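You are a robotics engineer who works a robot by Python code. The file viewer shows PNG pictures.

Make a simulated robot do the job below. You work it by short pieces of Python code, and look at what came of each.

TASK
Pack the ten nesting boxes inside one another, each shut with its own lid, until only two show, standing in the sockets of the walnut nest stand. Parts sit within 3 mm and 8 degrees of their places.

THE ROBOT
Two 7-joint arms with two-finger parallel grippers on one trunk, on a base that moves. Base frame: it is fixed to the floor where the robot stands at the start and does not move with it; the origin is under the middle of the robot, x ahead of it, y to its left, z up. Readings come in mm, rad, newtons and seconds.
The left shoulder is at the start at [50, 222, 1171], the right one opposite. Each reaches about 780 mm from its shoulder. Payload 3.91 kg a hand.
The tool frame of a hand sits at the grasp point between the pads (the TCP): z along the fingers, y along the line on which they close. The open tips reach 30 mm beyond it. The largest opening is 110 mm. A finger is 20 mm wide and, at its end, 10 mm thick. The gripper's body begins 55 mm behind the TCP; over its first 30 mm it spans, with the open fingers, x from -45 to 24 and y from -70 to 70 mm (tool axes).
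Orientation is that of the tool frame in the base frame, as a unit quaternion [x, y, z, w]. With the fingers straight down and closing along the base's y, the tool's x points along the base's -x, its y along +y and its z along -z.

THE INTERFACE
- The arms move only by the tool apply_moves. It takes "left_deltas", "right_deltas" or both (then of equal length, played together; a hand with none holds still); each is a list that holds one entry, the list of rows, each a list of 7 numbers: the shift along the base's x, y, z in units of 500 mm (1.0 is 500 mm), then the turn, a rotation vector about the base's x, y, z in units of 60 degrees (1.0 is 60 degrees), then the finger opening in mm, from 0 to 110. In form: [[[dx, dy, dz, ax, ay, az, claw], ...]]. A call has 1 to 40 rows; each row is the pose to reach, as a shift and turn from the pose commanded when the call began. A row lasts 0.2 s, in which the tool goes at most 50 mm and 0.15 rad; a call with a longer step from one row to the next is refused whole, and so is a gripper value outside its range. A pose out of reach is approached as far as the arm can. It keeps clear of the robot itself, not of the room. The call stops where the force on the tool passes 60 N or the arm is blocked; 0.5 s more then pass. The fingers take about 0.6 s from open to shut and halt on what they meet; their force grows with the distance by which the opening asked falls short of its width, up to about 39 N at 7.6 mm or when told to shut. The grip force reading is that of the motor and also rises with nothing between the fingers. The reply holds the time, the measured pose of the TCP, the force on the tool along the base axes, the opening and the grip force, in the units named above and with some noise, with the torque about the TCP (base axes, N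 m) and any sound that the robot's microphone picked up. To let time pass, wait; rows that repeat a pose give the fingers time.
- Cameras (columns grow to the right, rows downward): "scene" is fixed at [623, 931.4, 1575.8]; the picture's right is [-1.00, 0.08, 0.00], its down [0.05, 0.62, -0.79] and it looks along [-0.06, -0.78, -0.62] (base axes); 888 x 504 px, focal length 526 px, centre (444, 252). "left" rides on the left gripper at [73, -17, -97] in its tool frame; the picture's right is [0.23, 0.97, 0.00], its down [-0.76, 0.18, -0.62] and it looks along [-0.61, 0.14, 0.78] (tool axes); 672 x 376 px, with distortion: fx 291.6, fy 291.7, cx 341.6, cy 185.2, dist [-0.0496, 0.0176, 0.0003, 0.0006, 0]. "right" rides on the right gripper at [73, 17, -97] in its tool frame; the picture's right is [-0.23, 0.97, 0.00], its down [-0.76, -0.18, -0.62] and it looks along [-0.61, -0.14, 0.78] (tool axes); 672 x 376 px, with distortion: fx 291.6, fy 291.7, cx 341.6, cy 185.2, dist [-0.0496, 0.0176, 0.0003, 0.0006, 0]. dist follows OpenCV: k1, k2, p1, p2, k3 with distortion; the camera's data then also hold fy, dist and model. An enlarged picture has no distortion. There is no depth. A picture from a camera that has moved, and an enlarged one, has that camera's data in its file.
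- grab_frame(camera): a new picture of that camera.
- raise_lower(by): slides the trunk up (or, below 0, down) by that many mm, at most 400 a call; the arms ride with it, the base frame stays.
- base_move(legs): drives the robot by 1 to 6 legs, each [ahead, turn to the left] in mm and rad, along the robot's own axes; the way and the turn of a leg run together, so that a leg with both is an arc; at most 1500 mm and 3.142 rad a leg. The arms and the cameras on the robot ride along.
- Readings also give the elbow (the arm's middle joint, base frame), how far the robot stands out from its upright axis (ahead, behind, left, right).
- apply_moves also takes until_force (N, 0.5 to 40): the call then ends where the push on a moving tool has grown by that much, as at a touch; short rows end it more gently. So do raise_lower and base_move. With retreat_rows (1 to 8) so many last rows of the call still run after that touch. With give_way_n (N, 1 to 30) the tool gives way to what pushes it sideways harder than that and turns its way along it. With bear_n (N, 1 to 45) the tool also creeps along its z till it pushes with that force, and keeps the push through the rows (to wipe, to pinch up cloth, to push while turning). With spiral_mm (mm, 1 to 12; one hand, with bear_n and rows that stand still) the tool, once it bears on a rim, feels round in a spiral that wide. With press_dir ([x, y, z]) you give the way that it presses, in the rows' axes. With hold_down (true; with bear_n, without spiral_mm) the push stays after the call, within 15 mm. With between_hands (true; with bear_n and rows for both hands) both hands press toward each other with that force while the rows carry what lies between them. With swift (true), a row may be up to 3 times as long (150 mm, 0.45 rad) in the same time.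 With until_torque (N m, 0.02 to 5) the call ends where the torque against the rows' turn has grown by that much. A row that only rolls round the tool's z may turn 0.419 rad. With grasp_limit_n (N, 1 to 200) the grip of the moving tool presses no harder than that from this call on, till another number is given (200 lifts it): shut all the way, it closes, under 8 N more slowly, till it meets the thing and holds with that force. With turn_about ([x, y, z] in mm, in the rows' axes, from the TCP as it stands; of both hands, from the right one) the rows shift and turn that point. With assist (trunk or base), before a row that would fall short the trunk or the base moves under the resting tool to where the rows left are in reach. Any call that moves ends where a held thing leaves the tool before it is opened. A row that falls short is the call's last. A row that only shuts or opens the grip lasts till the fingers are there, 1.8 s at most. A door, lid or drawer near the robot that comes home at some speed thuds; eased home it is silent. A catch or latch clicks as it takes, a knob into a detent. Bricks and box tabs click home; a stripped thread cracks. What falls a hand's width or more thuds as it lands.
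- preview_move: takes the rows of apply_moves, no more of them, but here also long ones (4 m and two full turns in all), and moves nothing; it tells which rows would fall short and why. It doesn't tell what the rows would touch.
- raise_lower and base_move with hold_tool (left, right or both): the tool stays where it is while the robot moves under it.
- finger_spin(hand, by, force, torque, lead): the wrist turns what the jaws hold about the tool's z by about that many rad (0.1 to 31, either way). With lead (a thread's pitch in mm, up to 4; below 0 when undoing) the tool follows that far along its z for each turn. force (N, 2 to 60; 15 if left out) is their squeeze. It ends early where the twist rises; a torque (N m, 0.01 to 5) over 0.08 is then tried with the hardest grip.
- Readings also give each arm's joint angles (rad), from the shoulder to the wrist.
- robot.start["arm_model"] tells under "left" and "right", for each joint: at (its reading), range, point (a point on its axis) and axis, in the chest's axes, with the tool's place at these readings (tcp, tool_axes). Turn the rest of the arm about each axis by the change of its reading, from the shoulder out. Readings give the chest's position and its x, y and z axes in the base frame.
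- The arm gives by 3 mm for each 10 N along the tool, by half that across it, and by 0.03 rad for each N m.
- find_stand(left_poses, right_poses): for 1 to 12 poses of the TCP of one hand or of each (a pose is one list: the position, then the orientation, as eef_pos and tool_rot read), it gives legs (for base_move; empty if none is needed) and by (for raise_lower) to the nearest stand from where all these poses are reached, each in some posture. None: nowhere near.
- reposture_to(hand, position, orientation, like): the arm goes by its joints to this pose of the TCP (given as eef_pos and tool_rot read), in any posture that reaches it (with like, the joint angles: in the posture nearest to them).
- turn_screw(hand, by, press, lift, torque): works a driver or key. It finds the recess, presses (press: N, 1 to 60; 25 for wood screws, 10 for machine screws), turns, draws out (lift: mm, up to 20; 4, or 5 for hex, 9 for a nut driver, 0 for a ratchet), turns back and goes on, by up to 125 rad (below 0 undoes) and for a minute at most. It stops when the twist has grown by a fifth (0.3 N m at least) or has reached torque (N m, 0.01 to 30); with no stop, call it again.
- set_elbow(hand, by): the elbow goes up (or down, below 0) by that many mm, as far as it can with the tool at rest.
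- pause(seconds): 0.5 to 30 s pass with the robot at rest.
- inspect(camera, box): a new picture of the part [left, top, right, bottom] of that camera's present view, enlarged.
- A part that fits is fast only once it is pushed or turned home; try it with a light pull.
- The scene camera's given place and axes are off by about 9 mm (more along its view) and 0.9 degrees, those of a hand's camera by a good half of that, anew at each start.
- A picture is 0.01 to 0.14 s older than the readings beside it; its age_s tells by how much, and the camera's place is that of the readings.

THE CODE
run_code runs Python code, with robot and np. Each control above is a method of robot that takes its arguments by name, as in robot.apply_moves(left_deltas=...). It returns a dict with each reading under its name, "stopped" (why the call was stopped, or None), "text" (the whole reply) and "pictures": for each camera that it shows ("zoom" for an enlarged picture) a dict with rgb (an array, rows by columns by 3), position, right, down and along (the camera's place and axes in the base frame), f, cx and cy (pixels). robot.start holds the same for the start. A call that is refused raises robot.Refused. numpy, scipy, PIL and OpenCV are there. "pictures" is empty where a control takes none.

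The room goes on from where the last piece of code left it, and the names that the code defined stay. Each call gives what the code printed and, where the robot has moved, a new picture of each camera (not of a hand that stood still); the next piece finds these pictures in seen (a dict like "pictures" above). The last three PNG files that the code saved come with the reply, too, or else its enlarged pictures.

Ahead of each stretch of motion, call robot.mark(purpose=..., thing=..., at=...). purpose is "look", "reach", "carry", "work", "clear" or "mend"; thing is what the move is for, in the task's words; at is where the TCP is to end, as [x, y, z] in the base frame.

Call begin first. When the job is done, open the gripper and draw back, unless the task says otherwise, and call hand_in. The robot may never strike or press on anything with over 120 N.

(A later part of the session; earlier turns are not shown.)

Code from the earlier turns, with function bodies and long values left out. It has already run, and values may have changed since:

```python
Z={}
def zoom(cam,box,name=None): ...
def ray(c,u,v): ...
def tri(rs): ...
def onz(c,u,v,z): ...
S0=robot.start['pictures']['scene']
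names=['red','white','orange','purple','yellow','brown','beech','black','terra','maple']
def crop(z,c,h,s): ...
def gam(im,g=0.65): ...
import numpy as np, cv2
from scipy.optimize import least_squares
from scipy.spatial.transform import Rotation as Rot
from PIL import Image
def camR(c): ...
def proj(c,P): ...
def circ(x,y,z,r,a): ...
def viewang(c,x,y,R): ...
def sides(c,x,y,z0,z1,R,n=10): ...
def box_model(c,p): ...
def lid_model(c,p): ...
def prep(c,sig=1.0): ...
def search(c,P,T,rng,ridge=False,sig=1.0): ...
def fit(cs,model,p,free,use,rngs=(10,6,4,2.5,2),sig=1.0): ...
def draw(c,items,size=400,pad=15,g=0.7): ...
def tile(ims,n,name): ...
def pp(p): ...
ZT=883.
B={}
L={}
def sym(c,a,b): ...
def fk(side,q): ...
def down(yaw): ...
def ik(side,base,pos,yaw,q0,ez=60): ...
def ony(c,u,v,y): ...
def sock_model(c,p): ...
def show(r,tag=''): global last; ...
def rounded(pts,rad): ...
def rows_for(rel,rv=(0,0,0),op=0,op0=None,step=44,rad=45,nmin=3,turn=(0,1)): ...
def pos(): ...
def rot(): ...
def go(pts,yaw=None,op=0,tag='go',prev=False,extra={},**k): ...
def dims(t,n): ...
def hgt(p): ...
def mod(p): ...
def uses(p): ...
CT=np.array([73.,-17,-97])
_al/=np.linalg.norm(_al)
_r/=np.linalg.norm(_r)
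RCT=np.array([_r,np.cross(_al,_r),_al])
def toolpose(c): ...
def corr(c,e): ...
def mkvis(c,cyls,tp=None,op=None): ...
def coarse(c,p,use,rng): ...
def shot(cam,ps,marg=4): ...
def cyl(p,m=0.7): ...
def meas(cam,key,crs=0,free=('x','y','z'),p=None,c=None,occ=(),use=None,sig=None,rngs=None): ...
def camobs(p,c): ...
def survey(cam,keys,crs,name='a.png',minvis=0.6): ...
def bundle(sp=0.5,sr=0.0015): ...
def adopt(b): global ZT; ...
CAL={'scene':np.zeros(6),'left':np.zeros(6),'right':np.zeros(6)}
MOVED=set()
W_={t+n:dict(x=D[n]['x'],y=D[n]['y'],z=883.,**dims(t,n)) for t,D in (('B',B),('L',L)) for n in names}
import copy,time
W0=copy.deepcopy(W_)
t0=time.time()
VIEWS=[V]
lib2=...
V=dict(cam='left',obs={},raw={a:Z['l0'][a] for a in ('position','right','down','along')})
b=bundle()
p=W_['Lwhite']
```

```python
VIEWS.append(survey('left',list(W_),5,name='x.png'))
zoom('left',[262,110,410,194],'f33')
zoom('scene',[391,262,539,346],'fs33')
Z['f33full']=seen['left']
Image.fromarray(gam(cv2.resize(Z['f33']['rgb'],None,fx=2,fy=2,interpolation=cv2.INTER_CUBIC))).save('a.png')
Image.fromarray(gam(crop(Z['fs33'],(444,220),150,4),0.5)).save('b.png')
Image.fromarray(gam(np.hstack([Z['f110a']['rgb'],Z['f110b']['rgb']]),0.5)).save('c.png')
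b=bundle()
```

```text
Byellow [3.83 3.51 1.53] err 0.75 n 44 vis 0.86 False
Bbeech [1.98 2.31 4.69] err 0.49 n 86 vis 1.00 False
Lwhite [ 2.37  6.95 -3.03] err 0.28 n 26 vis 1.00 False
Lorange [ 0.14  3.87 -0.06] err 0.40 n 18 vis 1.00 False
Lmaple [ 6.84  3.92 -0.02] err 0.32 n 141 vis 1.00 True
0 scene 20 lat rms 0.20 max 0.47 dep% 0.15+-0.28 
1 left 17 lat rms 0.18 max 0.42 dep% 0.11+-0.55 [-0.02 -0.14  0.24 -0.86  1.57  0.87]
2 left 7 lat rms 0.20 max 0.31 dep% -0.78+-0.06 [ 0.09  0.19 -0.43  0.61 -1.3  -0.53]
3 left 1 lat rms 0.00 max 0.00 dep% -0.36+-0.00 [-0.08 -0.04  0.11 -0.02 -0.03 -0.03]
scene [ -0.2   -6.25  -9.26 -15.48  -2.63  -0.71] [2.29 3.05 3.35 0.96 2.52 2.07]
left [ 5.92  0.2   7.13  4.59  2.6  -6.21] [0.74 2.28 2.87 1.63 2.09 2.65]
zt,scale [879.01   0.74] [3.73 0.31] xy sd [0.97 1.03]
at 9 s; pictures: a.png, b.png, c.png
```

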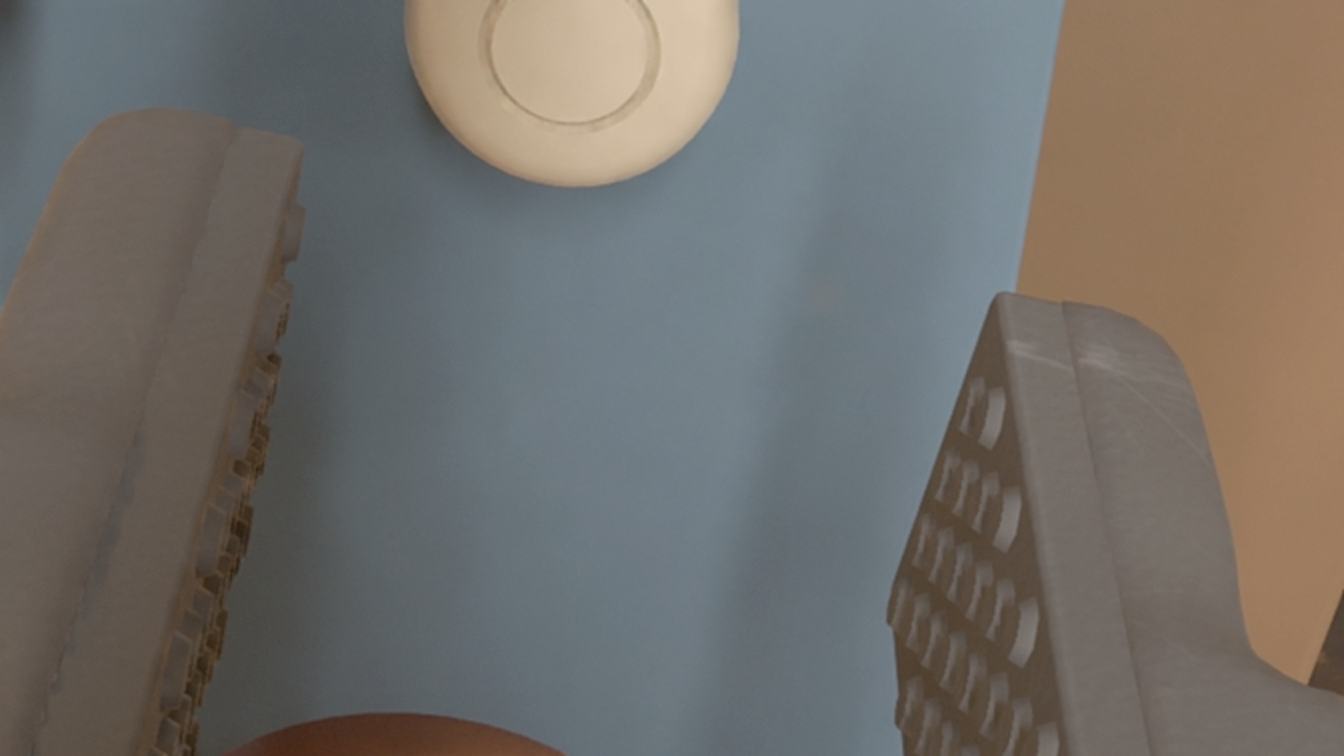

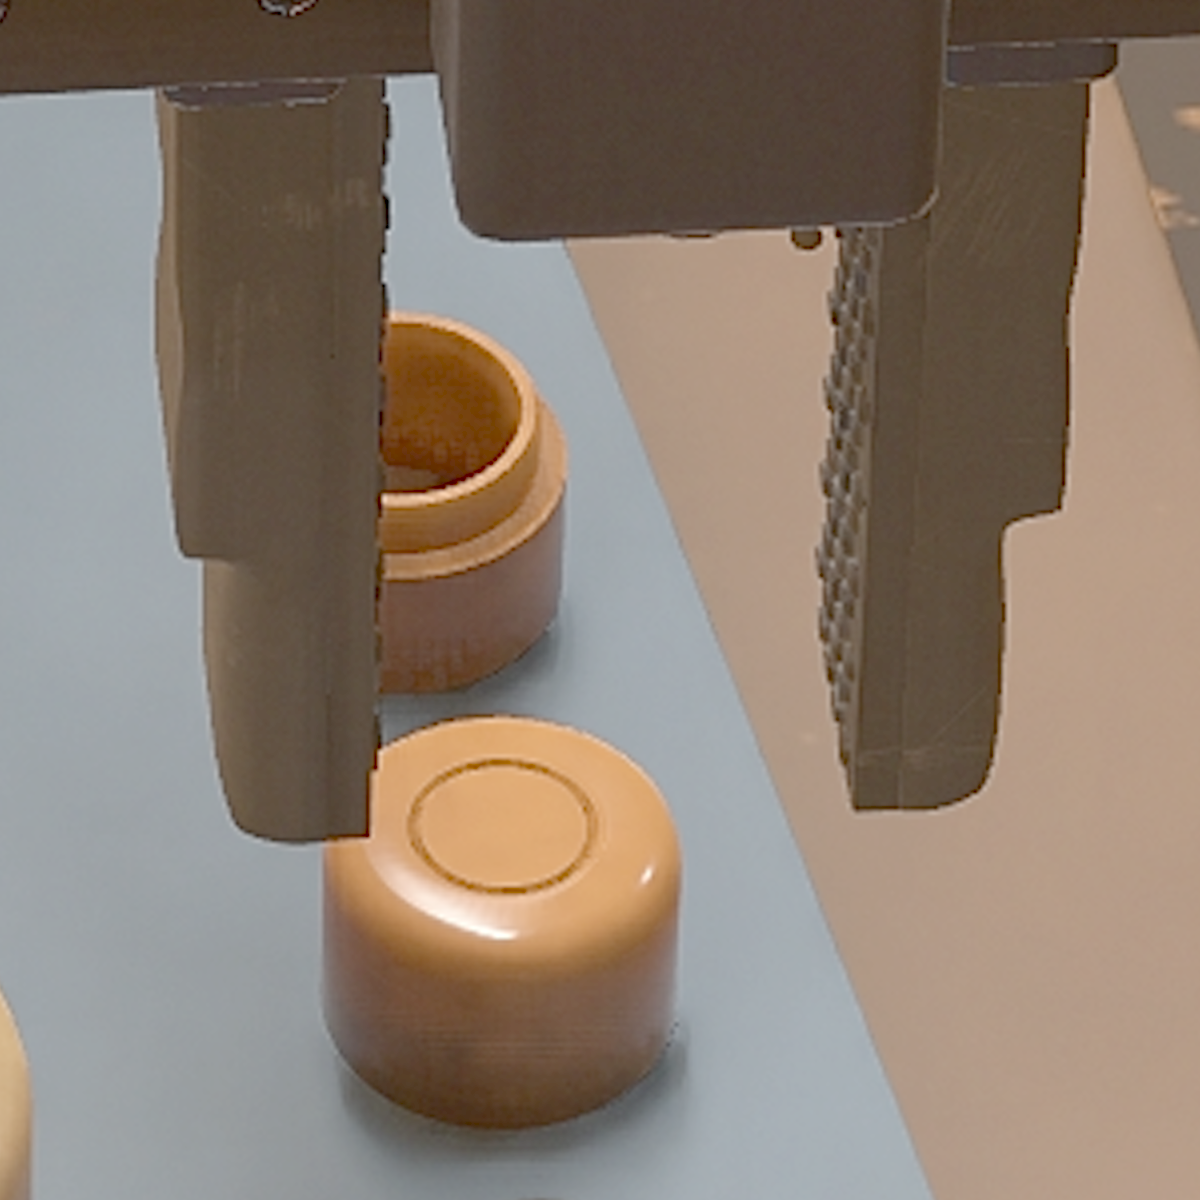

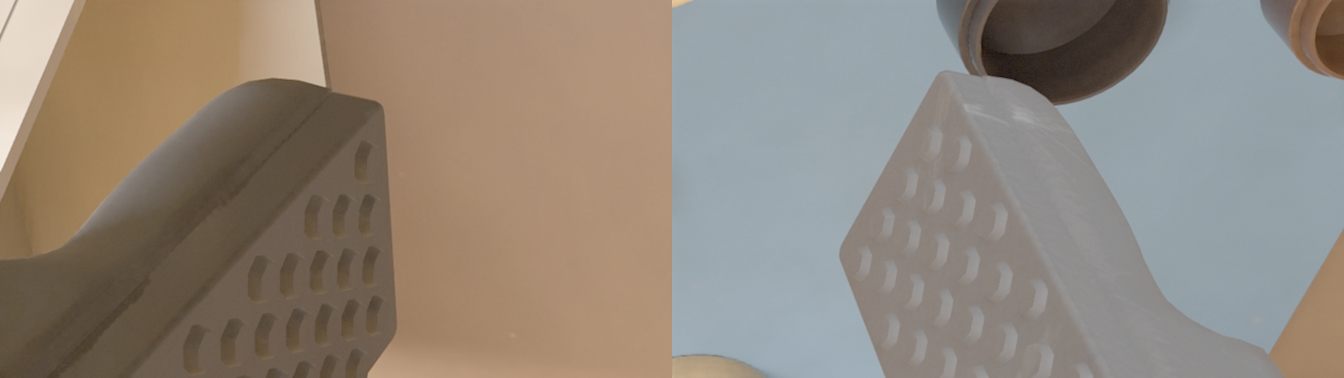

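```python
adopt(b); VIEWS.pop(); VIEWS.append(survey('left',list(W_),4,name='a.png',minvis=0.4))
rawof=lambda c:{a:c[a] for a in ('position','right','down','along','f','cx','cy')}
FO=[('left',rawof(Z['f110a']),None,(383,104),(9.8,-55.05,28.9)),('left',rawof(Z['f110a']),None,(397,333),(-9.4,-55.05,29.4)),
('left',rawof(Z['f110b']),None,(269,71),(9.8,55.05,28.9)),('left',rawof(Z['f110b']),None,(167,255),(-9.4,55.05,29.4)),
('left',rawof(Z['f33']),None,(151.5,71),(9.8,-16.55,28.9)),('left',rawof(Z['f33']),None,(500,146),(9.8,16.55,28.9)),
('scene',rawof(Z['fs33']),3,(387,279.5),(-9.4,-16.55,29.4)),('scene',rawof(Z['fs33']),3,(508.2,273),(-9.4,16.55,29.4))]
def fingres(cal,pv,pr):
    out=[]
    for cam,raw,vi,uv,pt in FO:
        t,Rm=toolpose(raw if vi is None else VIEWS[vi]['raw'])
        if vi is not None: t=t+pv[vi][:3]; Rm=Rot.from_rotvec(pv[vi][3:]).as_matrix()@Rm
        pt=np.array(pt,float); pt[1]+=np.sign(pt[1])*0.8; P=t+Rm@pt; c=corr(raw,cal[cam])
        out.append((proj(c,P)[0]+0.5-uv)/c['f']*np.linalg.norm(P-c['position']))
    if pr: print('fingers',np.ravel(out))
    return np.ravel(out)/0.25
lib2=lib2.replace("        return np.concatenate(out)\n    v=np.r_","        out.append(fingres(cal,pv,pr))\n        return np.concatenate(out)\n    v=np.r_"); exec(lib2)
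b=bundle(); adopt(b); print(pp(W_['Lwhite'])); print(toolpose(VIEWS[3]['raw']))
```

```text
Byellow [-1.   -1.74  1.36] err 0.28 n 127 vis 0.80 True
Bbeech [-1.21 -0.34  1.28] err 0.27 n 120 vis 1.00 True
Lwhite [ 0.73 -0.72  0.8 ] err 0.44 n 115 vis 1.00 True
Lorange [ 0.62  0.21 -0.11] err 0.27 n 138 vis 1.00 True
Lterra [ 0.77 -2.38  1.08] err 0.33 n 61 vis 0.51 True
Lmaple [-0.13 -0.2   0.41] err 0.34 n 136 vis 0.98 True
0 scene 20 lat rms 0.22 max 0.50 dep% 0.12+-0.28 
1 left 17 lat rms 0.18 max 0.43 dep% 0.03+-0.55 [ 0.55  0.03  0.14 -1.7   0.31  0.61]
2 left 7 lat rms 0.20 max 0.32 dep% -0.93+-0.03 [-0.39  0.03 -0.32 -0.38 -0.73 -0.09]
3 left 6 lat rms 0.06 max 0.11 dep% 0.40+-0.26 [-0.14 -0.08  0.15 -0.21  2.47 -0.52]
fingers [-0.26  0.08 -0.08 -0.22  0.37  0.12  0.14 -0.37  0.07  0.16 -0.08  0.12  0.05  0.14 -0.13  0.15]
scene [ -1.77   0.27 -11.36 -15.69  -2.27  -1.23] [1.54 0.93 1.64 0.85 1.61 1.33]
left [ 4.83 -4.67 12.2   4.44  4.93 -5.56] [0.23 0.19 0.24 1.19 1.46 1.54]
zt,scale [869.45   1.58] [0.51 0.19] xy sd [0.59 0.59]
x=544.06 y=300.27 z=869.45 R=11.25 H=16.16 rc=2.80 Rr=5.69
(array([541.02, 293.82, 966.72]), array([[-0., -1., -0.],
       [-1.,  0., -0.],
       [ 0.,  0., -1.]]))
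at 9 s; pictures: a.png
```

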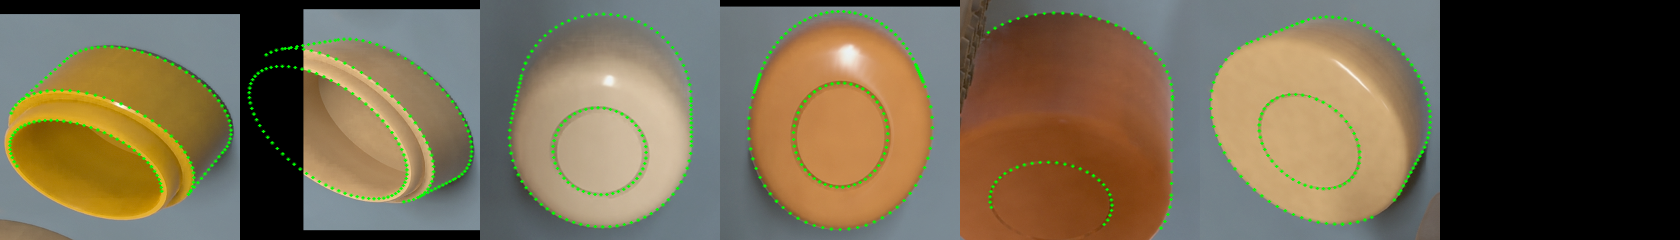

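```python
T=[]
for i,n in enumerate(names):
    k='B'+n; p=dict(W_[k]); p['R']*=1.016
    pb=fit(corr(Z['s'+k],CAL['scene']),box_model,p,['x','y','R','hs','hn','wi'],['in','bot','side','sh'],(4,3,2,1.5))
    pb=fit(corr(Z['s'+k],CAL['scene']),box_model,pb,['hf'],['floor'],(3,2,1.5))
    k='L'+n; p=dict(W_[k]); p['R']*=1.016
    pl=fit(corr(Z['s'+k],CAL['scene']),lid_model,p,['x','y','R','H','rc','Rr'],uses(p),(4,3,2,1.5))
    T.append([pb['R'],pb['R']-pb['wi'],pb['hs'],pb['hs']+pb['hn'],pb['hf'],pl['R'],pl['H'],pl['rc'],pl['Rr']]); print(n,np.array(T[-1]))
T=np.array(T); co=np.polyfit(np.arange(10),T,1); print(np.round(co,3).tolist())
for k in ['Lmaple','Lwhite','Lorange','Byellow','Bbeech']:
    p,c,use=meas('left',k,3); cs=corr(Z['s'+k],CAL['scene']); p=dict(W_[k]); p['R']*=1.016
    print(k,pp(fit([c,cs],mod(p),p,['x','y','z','R']+(['H','rc','Rr'] if k[0]=='L' else ['hs','hn','wi']),use,(8,6,4,3,2))))
```

```text
red [ 9.17  5.48 10.32 16.04 -0.02  9.06 13.9   3.34  4.62]
white [11.54  7.82 11.54 17.09  2.01 11.41 16.54  3.13  5.71]
orange [13.78 10.08 13.09 18.7   2.54 13.69 19.4   3.14  6.87]
purple [16.1  12.39 14.09 19.72  2.09 16.03 21.81  3.48  8.05]
yellow [18.4  14.71 15.21 20.81  2.12 18.12 24.87  2.68  9.24]
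brown [20.65 17.02 17.82 22.02  2.01 20.53 27.48  3.24 10.33]
beech [22.98 19.29 17.72 23.3   2.16 22.92 30.07  3.25 11.48]
black [25.25 21.55 20.17 24.59  1.82 25.14 33.02  3.43 12.63]
terra [27.51 23.88 20.31 26.02  2.24 27.47 35.57  3.38 13.77]
maple [29.92 26.19 21.44 26.95  1.99 29.77 38.37  3.1  14.95]
[[2.296, 2.298, 1.275, 1.225, 0.098, 2.298, 2.721, 0.006, 1.149], [9.201, 5.498, 10.434, 16.01, 1.454, 9.075, 13.856, 3.191, 4.593]]
Lmaple x=612.03 y=293.70 z=869.32 R=29.89 H=37.99 rc=3.24 Rr=15.00 err=0.27 n=274.00
Lwhite x=544.38 y=300.44 z=869.43 R=11.54 H=15.52 rc=2.65 Rr=5.78 err=0.41 n=252.00
Lorange x=542.92 y=253.78 z=868.79 R=13.69 H=19.15 rc=2.57 Rr=6.93 err=0.39 n=268.00
Byellow x=699.92 y=419.13 z=869.05 R=18.42 wi=3.70 wn=2.30 hs=16.13 hn=5.43 hf=1.60 err=0.32 n=249.00
Bbeech x=714.58 y=309.82 z=869.12 R=22.98 wi=3.15 wn=2.30 hs=18.56 hn=6.06 hf=1.60 err=0.40 n=221.00
at 9 s; pictures: 181_zoom.png, 183_zoom.png, 185_zoom.png
```

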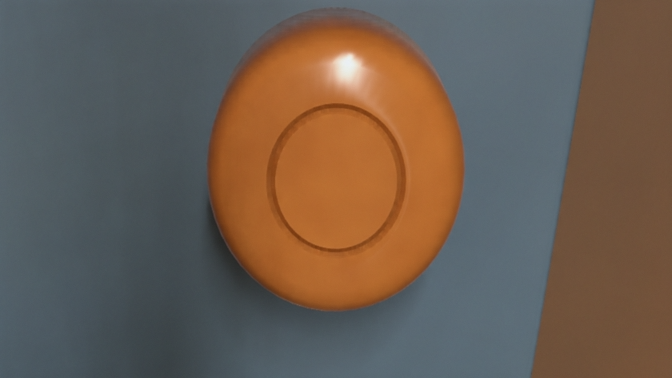

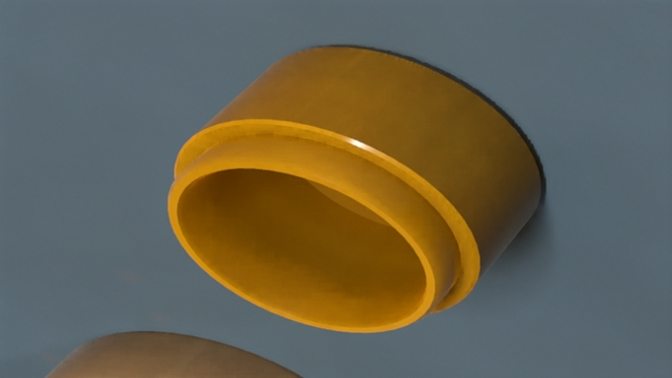

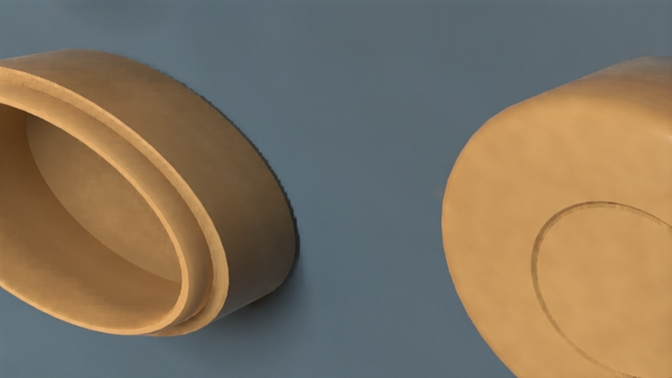

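```python
lib2=lib2.replace("R=9+2.25*i","R=9.15+2.3*i").replace("dict(R=R+0.03,wi=3.53,wn=2.3,hs=10.15+1.22*i,hn=5.5,hf=1.6)","dict(R=R+0.04,wi=3.67,wn=2.3,hs=10.45+1.225*i,hn=5.55,hf=2.0)").replace("dict(R=R,H=13.5+2.66*i,rc=2.8,Rr=R*0.506)","dict(R=R,H=13.7+2.715*i,rc=3.0,Rr=R*0.502)"); exec(lib2)
for k in W_: W_[k].update(dims(k[0],k[1:]))
for V in VIEWS:
    for k in V['obs']: V['obs'][k]=V['obs'][k]*1.02
for k in W_:
    m=meas('scene',k,c=corr(Z['s'+k],CAL['scene']))
    if m and m[0]['vis']>.8: VIEWS[0]['obs'][k]=camobs(m[0],m[1])
VIEWS[3]=survey('left',list(W_),2,name='a.png',minvis=0.4)
b=bundle(); adopt(b)
def tp(): return toolpose(robot.grab_frame(camera='left')['pictures']['left'])
def xyz(p): return np.array([p['x'],p['y'],p['z']])
def mv(rel,op,tag='mv',rv=(0,0,0),extra={},**k):
    rel=np.atleast_2d(rel); r=robot.apply_moves(left_deltas=[rows_for(list(rel),rv,op,**k)],**extra); show(r,tag); return r
p,c,use=meas('left','Lwhite',2); print(pp(p)); print(pp(W_['Lwhite']))
t=tp()[0]+b[4][3][:3]; q=W_['Lwhite']
d=xyz(q)+[0,0,q['H']-9.5+30]-t; print(d)
assert np.abs(d[:2]).max()<9 and -65<d[2]<-55
mv([[d[0],d[1],d[2]*0.35],d],33,'down',step=20,rad=10,nmin=5)
p,c,use=meas('left','Lwhite',2); t,Rm=tp(); print(pp(p)); print('lid in tool',(xyz(p)-t)@Rm,t)
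tile([draw(c,[(lid_model,p,use)],500)],1,'a.png')
zoom('scene',[391,282,539,366],'g1')
```

```text
Bwhite [-0.24 -0.86  0.44] err 0.17 n 60 vis 0.43 True
Byellow [0.26 0.06 0.11] err 0.17 n 154 vis 1.00 True
Bbeech [0.16 0.15 0.26] err 0.24 n 123 vis 1.00 True
Bblack [-0.17 -0.69  0.75] err 0.11 n 65 vis 0.42 True
Lwhite [ 0.42 -0.44  0.49] err 0.41 n 103 vis 1.00 True
Lorange [ 0.32  0.15 -0.63] err 0.26 n 140 vis 1.00 True
Lterra [ 0.27 -0.08 -0.67] err 0.33 n 100 vis 0.82 True
Lmaple [ 0.32  0.2  -0.49] err 0.15 n 142 vis 1.00 True
0 scene 20 lat rms 0.22 max 0.40 dep% 0.16+-0.18 
1 left 17 lat rms 0.17 max 0.35 dep% -0.10+-0.53 [ 0.61  0.05  0.28 -1.85  0.87  0.55]
2 left 7 lat rms 0.22 max 0.32 dep% -1.06+-0.04 [-0.68 -0.01 -0.39 -0.44 -0.63 -0.18]
3 left 8 lat rms 0.13 max 0.21 dep% 0.44+-0.27 [ 0.02 -0.07  0.07  0.42  2.61 -0.28]
fingers [-0.21  0.09 -0.03 -0.23  0.34  0.13  0.1  -0.37  0.09  0.18 -0.08  0.13  0.05  0.11 -0.17  0.13]
scene [ -2.14  -0.14 -12.52 -16.13  -2.1   -1.75] [1.54 0.91 1.65 0.84 1.62 1.34]
left [ 4.81 -4.77 12.1   3.65  5.05 -5.81] [0.23 0.19 0.24 1.18 1.46 1.55]
zt,scale [868.99  -0.18] [0.51 0.19] xy sd [0.58 0.59]
x=544.49 y=299.87 z=869.95 R=11.45 H=16.41 rc=3.00 Rr=5.75 err=0.34 n=102.00 vis=1.00
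x=544.20 y=300.42 z=868.99 R=11.45 H=16.41 rc=3.00 Rr=5.75
[  3.17   6.67 -60.88]
down t 10.3 stop None pos [544.9, 301.2, 906.6] tilt(mrad) [-4.2  1.4] yaw 89.8 F [-0.4, 0.1, 0.5] T [0.02, 0.03, 0.04] open 33.1 grip 0.0 {"left joints allow a turn about the tool's z of": [2.269, -3.665], 'stops so far': 1}
x=545.87 y=300.29 z=869.12 R=11.45 H=16.41 rc=3.00 Rr=5.75 err=0.54 n=114.00 vis=1.00
lid in tool [ 0.6  -0.4  37.65] [545.52 300.96 906.78]
at 10 s; pictures: scene, left, a.png, g1.png
```

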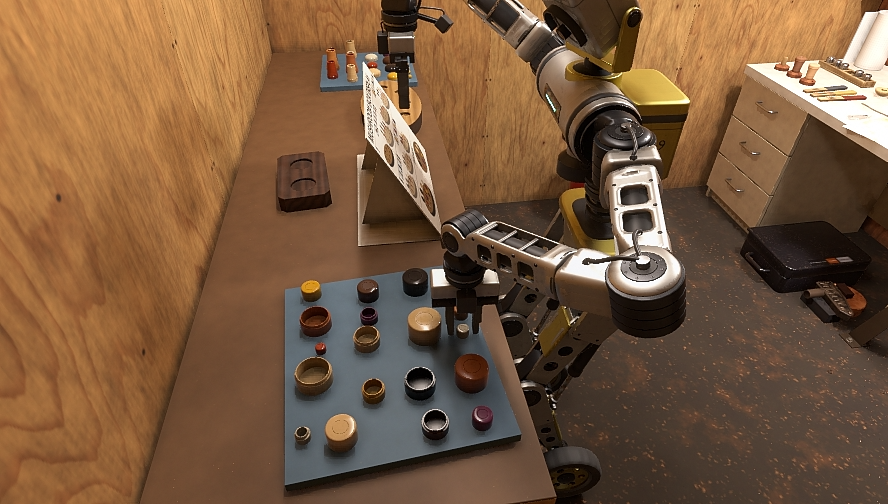

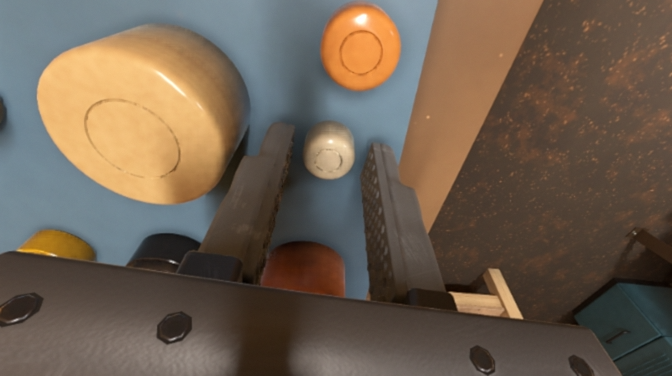

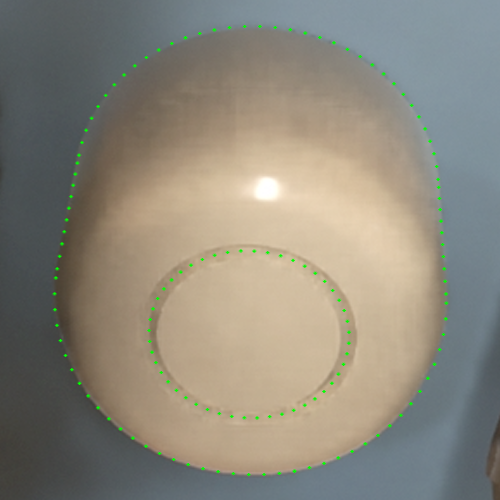

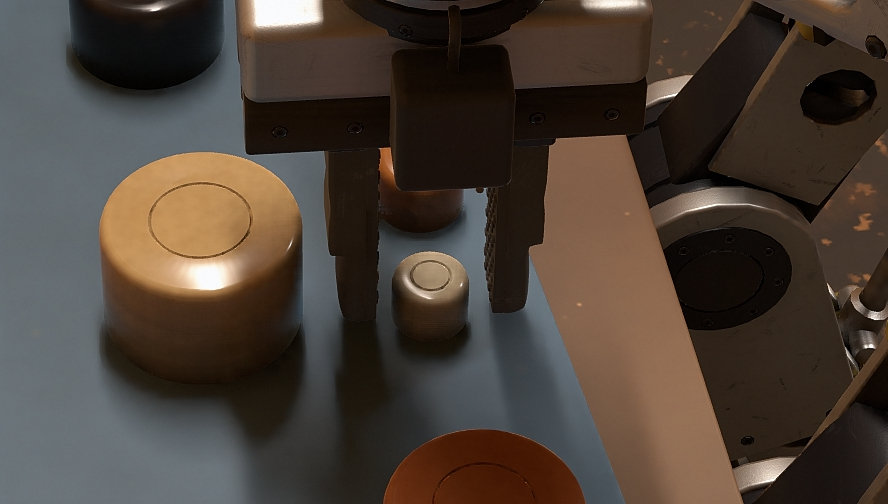

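```python
VIEWS.append(survey('left',list(W_),2,name='x.png',minvis=0.6))
r=robot.apply_moves(left_deltas=[[[0,0,0,0,0,0,0]]],grasp_limit_n=25); show(r,'grip'); MOVED.add('Lwhite')
b=bundle(); adopt(b)
p,c,use=meas('left','Lwhite',2); t,Rm=tp(); print(pp(p)); print('lid in tool',(xyz(p)-t)@Rm,t)
p2,c2,use=meas('scene','Lwhite',1,free=('x','y')); print(pp(p2))
tile([draw(c,[(lid_model,p,use)],500,40),draw(c2,[(lid_model,p2,use)],500,40)],2,'a.png')
q=W_['Bwhite']; print(pp(q))
go([pos()+[0,0,70],xyz(q)+[0,0,107],xyz(q)+[0,0,17.2+37.7+10]],90,0,prev=True)
go([pos()+[0,0,70],xyz(q)+[0,0,107],xyz(q)+[0,0,40]],90,0,prev=True)
print(ik('left',(237.6,1.1,0.17,1170.5),xyz(q)+[0,0,45],90,last['left_joint angles']))
```

```text
Lwhite [ 1.66 -0.12  0.11] err 0.49 n 114 vis 1.00 True
Lorange [ 1.58  0.15 -0.62] err 0.29 n 130 vis 1.00 True
Lmaple [ 1.59  0.15 -0.24] err 0.22 n 125 vis 0.91 True
grip t 11.1 stop None pos [545.0, 301.2, 906.6] tilt(mrad) [-1.4 -1.4] yaw 89.8 F [-0.1, 0.3, -0.4] T [0.05, -0.02, 0.0] open 21.8 grip 22.5 {'left_mean force': [0.05, 0.18, 0.1], 'right_mean force': [-0.12, 0.03, 0.06], "left joints allow a turn about the tool's z of": [2.269, -3.665], 'stops so far': 1}
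0 scene 20 lat rms 0.22 max 0.40 dep% 0.17+-0.18 
1 left 17 lat rms 0.17 max 0.35 dep% -0.11+-0.53 [ 0.97  0.02  0.34 -1.84  0.75  0.62]
2 left 7 lat rms 0.21 max 0.30 dep% -1.07+-0.04 [-0.53  0.02 -0.39 -0.37 -0.81 -0.09]
3 left 8 lat rms 0.13 max 0.20 dep% 0.43+-0.27 [ 0.53 -0.03 -0.05  0.28  2.35 -0.26]
4 left 3 lat rms 0.03 max 0.03 dep% 0.11+-0.27 [-1.04 -0.04  0.06 -0.08  0.24 -0.36]
fingers [-0.21  0.11 -0.02 -0.21  0.32  0.1   0.09 -0.41  0.07  0.18 -0.1   0.11  0.07  0.08 -0.19  0.1 ]
scene [ -2.97  -0.2  -13.34 -16.26  -1.76  -1.56] [1.52 0.89 1.53 0.84 1.61 1.32]
left [ 4.86 -4.76 12.07  3.58  4.73 -5.46] [0.22 0.19 0.23 1.13 1.41 1.52]
zt,scale [868.81  -0.09] [0.4  0.17] xy sd [0.56 0.52]
x=545.65 y=300.35 z=869.39 R=11.45 H=16.41 rc=3.00 Rr=5.75 err=0.41 n=79.00 vis=0.74
lid in tool [ 0.53 -0.12 37.38] [545.58 300.96 906.77]
x=544.75 y=300.86 z=868.99 R=11.45 H=16.41 rc=3.00 Rr=5.75 err=0.22 n=97.00 vis=0.67
x=804.14 y=489.82 z=868.81 R=11.49 wi=3.67 wn=2.30 hs=11.67 hn=5.55 hf=2.00
12 every row is in reach
13 every row is in reach
(array([ 1.57,  0.55, -2.55,  0.27, -0.61,  1.34, -1.97]), np.float64(0.06302462839701009), array([[ 287.13,  159.05, 1170.5 ],
       [ 286.94,  223.45, 1170.5 ],
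       [ 363.  ,  270.23, 1170.24],
       [ 546.26,  369.7 , 1153.01],
       [ 628.02,  416.32, 1148.15],
       [ 804.1 ,  489.81, 1103.82],
       [ 804.15,  489.82, 1048.82]]))
at 11 s; pictures: scene, left, x.png, a.png
```

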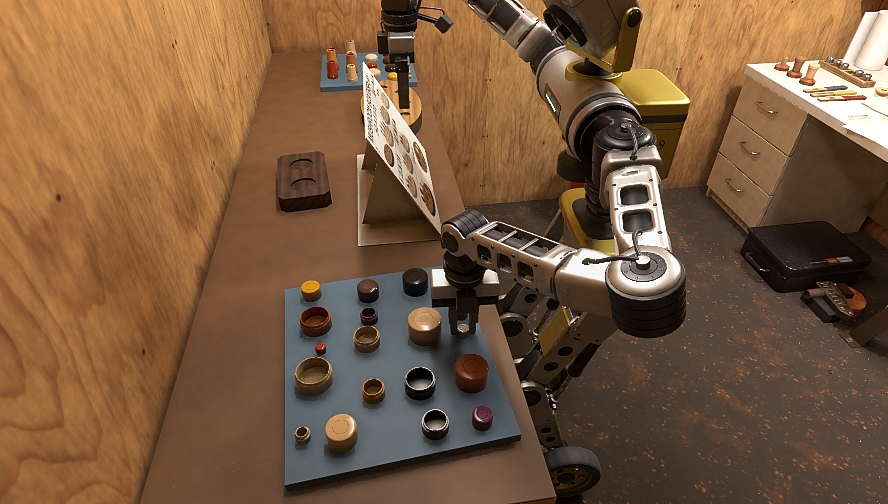

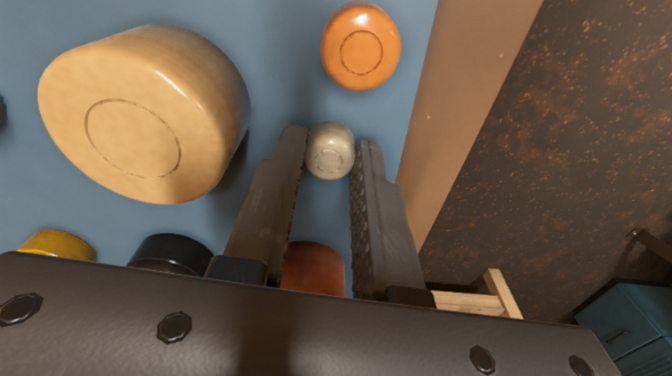

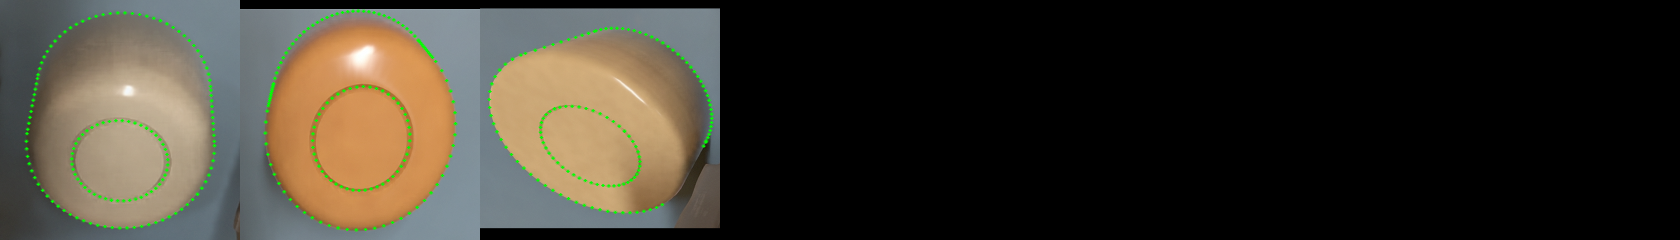

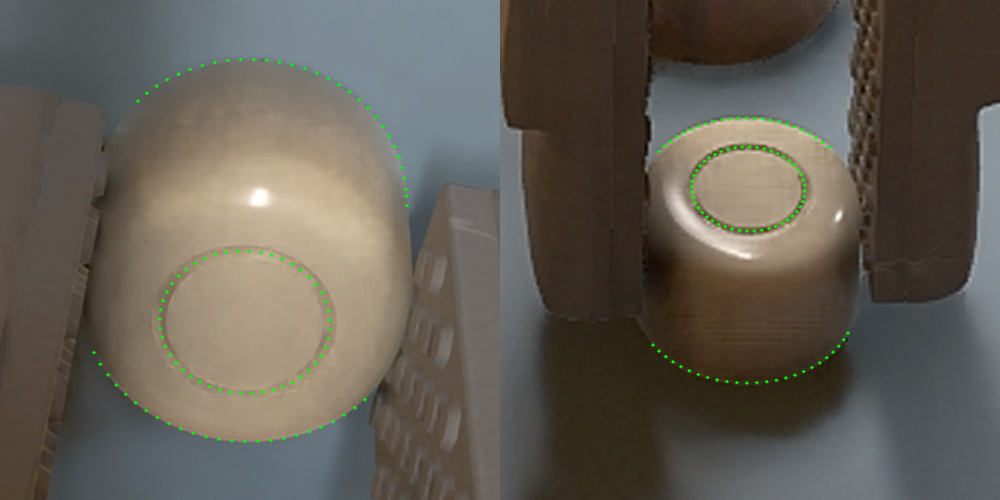

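```python
u=np.array([517,266,0.]); u/=np.linalg.norm(u)
for e in [2,5,8,12,20,40]:
    print(e,end=' '); go([pos()+[0,0,70],xyz(q)+[0,0,107],xyz(q)+[0,0,45]+u*e],90,0,prev=True)
print(robot.find_stand(left_poses=[list(xyz(W_[k])+[0,0,48])+list(down(90).as_quat()) for k in ['Bwhite','Bred','Borange','Lyellow','Lorange']])['text'])
```

```text
2 12 every row is in reach
5 12 left hand would fall short: row 12 (row 12: the arm is stretched; short by 9.0 mm and 0.0 rad; the last pose is in reach with the trunk moved by -50.0 mm; with assist the robot looks for a place from which the rows are in reach)
8 12 left hand would fall short: row 11, 12 (row 11: the arm is stretched; short by 9.0 mm and 0.0 rad; no clear posture reaches the last pose from here; it does with the base 100.0 mm ahead and 0.0 to the left; it does with the tool turned by [0.0, -0.524, 0.0] rad about the base axes; with assist the robot looks for a place from which the rows are in reach)
12 13 left hand would fall short: row 12, 13 (row 12: the arm is stretched; short by 21.0 mm and 0.0 rad; no clear posture reaches the last pose from here; it does with the base 100.0 mm ahead and 0.0 to the left; it does with the tool turned by [0.0, -0.524, 0.0] rad about the base axes; with assist the robot looks for a place from which the rows are in reach)
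20 13 left hand would fall short: row 11, 12, 13 (row 11: the arm is stretched; short by 6.0 mm and 0.0 rad; no clear posture reaches the last pose from here; it does with the base 100.0 mm ahead and 0.0 to the left; it does with the tool turned by [0.0, -0.524, 0.0] rad about the base axes; with assist the robot looks for a place from which the rows are in reach)
40 13 left hand would fall short: row 11, 12, 13 (row 11: the arm is stretched; short by 22.0 mm and 0.0 rad; no clear posture reaches the last pose from here; it does with the base 100.0 mm ahead and 0.0 to the left; it does with the tool turned by [0.0, -0.524, 0.0] rad about the base axes; with assist the robot looks for a place from which the rows are in reach)
legs: [[0.0, -1.107], [-167.7, 0.0], [0.0, 0.583]]
by: 0.0
at 11 s; pictures: scene
```

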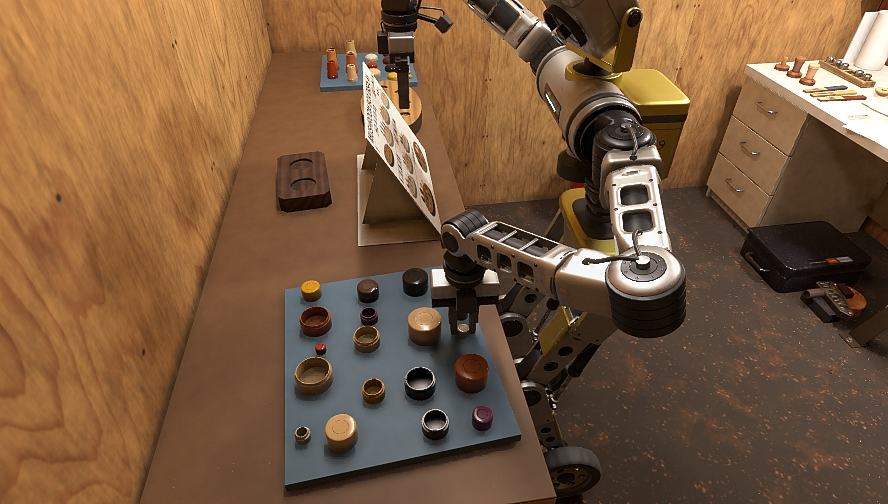

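```python
HELD=W_.pop('Lwhite')
robot.mark(purpose='carry',thing='lid of the white nesting box',at=list(map(float,xyz(q)+[0,0,49])))
go([pos()+[0,0,85],[745,445,985]],90,0,rad=40)
r=robot.base_move(legs=[[0,-0.18]],hold_tool='left'); show(r,'turn'); print(r['robot x, y, heading'],r['chest position'],r['left_joint angles'],r['right_eef_pos'])
```

```text
go t 13.5 stop None pos [745.0, 444.0, 983.9] tilt(mrad) [0. 0.] yaw 89.8 F [0.3, -0.7, -0.6] T [0.03, -0.01, 0.01] open 21.8 grip 22.4 {"left joints allow a turn about the tool's z of": [1.571, -4.363], 'stops so far': 1}
turn t 16.1 stop None pos [745.4, 443.9, 983.9] tilt(mrad) [-2.8  0. ] yaw 89.8 F [-0.7, 0.0, 0.5] T [0.01, -0.01, 0.02] open 21.7 grip 22.0 {'stops so far': 1}
[238.3, 1.6, -0.178] [237.6, 1.1, 1170.6] [1.628, 1.354, -1.635, 1.367, -1.559, 1.569, -1.384] [608.1, -165.6, 1183.4]
at 16 s; pictures: scene, right, left
```

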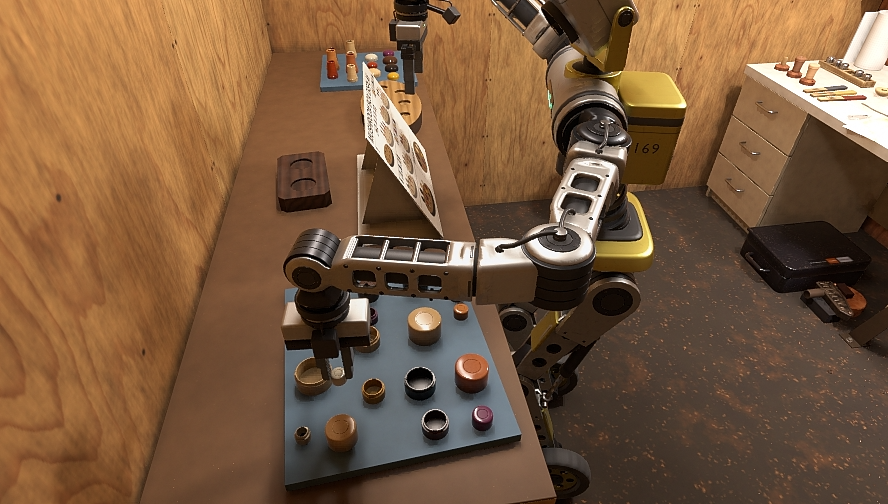

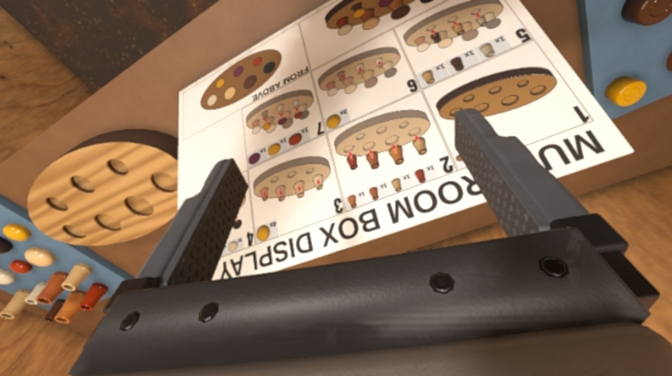

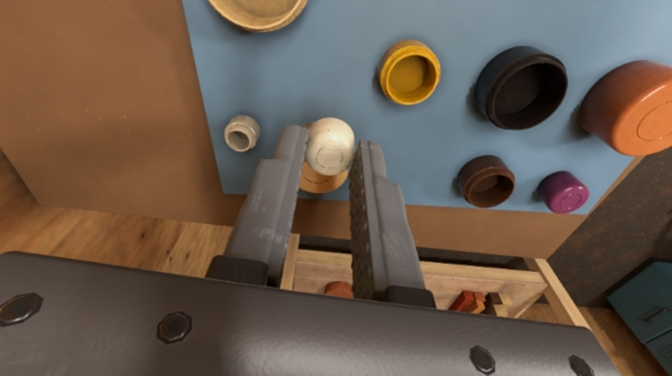

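```python
VIEWS.append(survey('left',['Bwhite','Byellow','Bblack','Bbrown','Lpurple','Lterra'],2,name='x.png',minvis=0.6))
b=bundle(); adopt(b); q=W_['Bwhite']; print(pp(q))
INH=np.array([0.53,-0.12,37.5])
tg=xyz(q)+[0,0,hgt(q)+12]-down(90).apply(INH)
go([tg+[0,0,22],tg],90,0,rad=20,step=30)
def heldp(part=None,dz=0):
    t,Rm=tp(); P=t+Rm@(INH+[0,0,dz]); return dict(part or HELD,x=P[0],y=P[1],z=P[2])
def look(key,under=None,name='a.png'):
    t,Rm=tp(); ims=[]; h=heldp(); hb=heldp(under,under['hs']) if under else None; occ=[h]+([hb] if hb else []); out={}
    for cam in ('left','scene'):
        c=shot(cam,[W_[key]]+occ,4); items=[]; fr=('x','y','z') if cam=='left' else ('x','y')
        m=meas(cam,None,1.5,p=h,c=c,free=fr)
        if m: items.append((lid_model,m[0],m[2])); out[cam,'lid']=m[0]
        if hb:
            m=meas(cam,None,1.5,p=hb,c=c,free=('x','y'),use=['bot','side'])
            if m: items.append((box_model,m[0],m[2])); out[cam,'body']=m[0]
        m=meas(cam,key,2,c=c,occ=occ,free=fr)
        if m: items.append((mod(m[0]),m[0],m[2])); out[cam,'tgt']=m[0]
        if cam=='left' and m:
            m=meas(cam,key,2,c=c,occ=occ,free=('x','y')); out[cam,'tgtz']=m[0]
        ims.append(draw(m[1] if m else c,items,600,25) if items else cv2.resize(c['rgb'],(600,600)))
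    for k,p in out.items(): print(k,'rel tcp',xyz(p)-t,'err %.2f n %d vis %.2f'%(p['err'],p['n'],p['vis']))
    for cam in ('left','scene'):
        for a in ('lid','body'):
            if (cam,a) in out and (cam,'tgt') in out: print(cam,'target -',a,xyz(out[cam,'tgt'])-xyz(out[cam,a]))
    tile(ims,2,name); return out
o=look('Bwhite')
```

```text
Bwhite [-0.07 -0.2   3.11] err 0.25 n 154 vis 0.99 True
Byellow [0.46 0.3  2.57] err 0.16 n 161 vis 1.00 True
Bblack [0.43 0.11 2.25] err 0.15 n 152 vis 1.00 True
Bbrown [0.44 0.07 2.14] err 0.13 n 145 vis 1.00 True
Lpurple [ 0.97 -0.08  1.64] err 0.44 n 115 vis 1.00 True
Lterra [0.84 0.08 1.83] err 0.28 n 101 vis 1.00 True
0 scene 20 lat rms 0.23 max 0.40 dep% 0.13+-0.18 
1 left 17 lat rms 0.18 max 0.34 dep% -0.17+-0.52 [ 0.96  0.03  0.52 -2.33  0.8   0.81]
2 left 7 lat rms 0.21 max 0.30 dep% -1.15+-0.04 [-0.54 -0.08 -0.32 -1.   -0.96  0.01]
3 left 8 lat rms 0.12 max 0.22 dep% 0.38+-0.27 [ 0.47  0.08  0.28  0.22  1.26 -0.13]
4 left 3 lat rms 0.03 max 0.03 dep% 0.05+-0.28 [-1.08  0.08  0.42 -0.14  0.02 -0.19]
5 left 6 lat rms 0.12 max 0.18 dep% 0.41+-0.08 [ 0.06 -0.14 -1.6   0.09  2.32 -0.5 ]
fingers [-0.22  0.1  -0.04 -0.22  0.31  0.09  0.08 -0.43  0.1   0.18 -0.08  0.12  0.09  0.06 -0.18  0.12]
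scene [ -2.86  -0.37 -13.84 -16.22  -1.95  -2.16] [1.16 0.83 1.14 0.78 1.31 1.04]
left [ 4.7  -4.85 12.07  2.9   5.83 -5.33] [0.19 0.18 0.21 1.02 1.16 1.26]
zt,scale [869.16  -0.04] [0.39 0.14] xy sd [0.38 0.37]
x=804.05 y=490.18 z=869.16 R=11.49 wi=3.67 wn=2.30 hs=11.67 hn=5.55 hf=2.00
go t 17.6 stop None pos [804.4, 488.6, 935.8] tilt(mrad) [-2.8  0. ] yaw 89.8 F [-0.5, 0.1, -0.6] T [-0.03, -0.03, -0.02] open 21.7 grip 22.3 {"left joints allow a turn about the tool's z of": [1.222, -4.712], 'stops so far': 1}
('left', 'lid') rel tcp [  0.11  -1.05 -39.84] err 0.57 n 72 vis 0.72
('left', 'tgt') rel tcp [ -0.39  -0.06 -65.12] err 0.19 n 92 vis 0.55
('left', 'tgtz') rel tcp [ -0.61   0.99 -67.77] err 0.48 n 75 vis 0.55
('scene', 'lid') rel tcp [ -1.13   1.19 -37.5 ] err 0.31 n 26 vis 0.55
('scene', 'tgt') rel tcp [ -1.63   1.4  -67.77] err 0.25 n 118 vis 0.78
left target - lid [ -0.5    0.99 -25.29]
scene target - lid [ -0.51   0.21 -30.27]
at 18 s; pictures: scene, left, x.png, a.png
```

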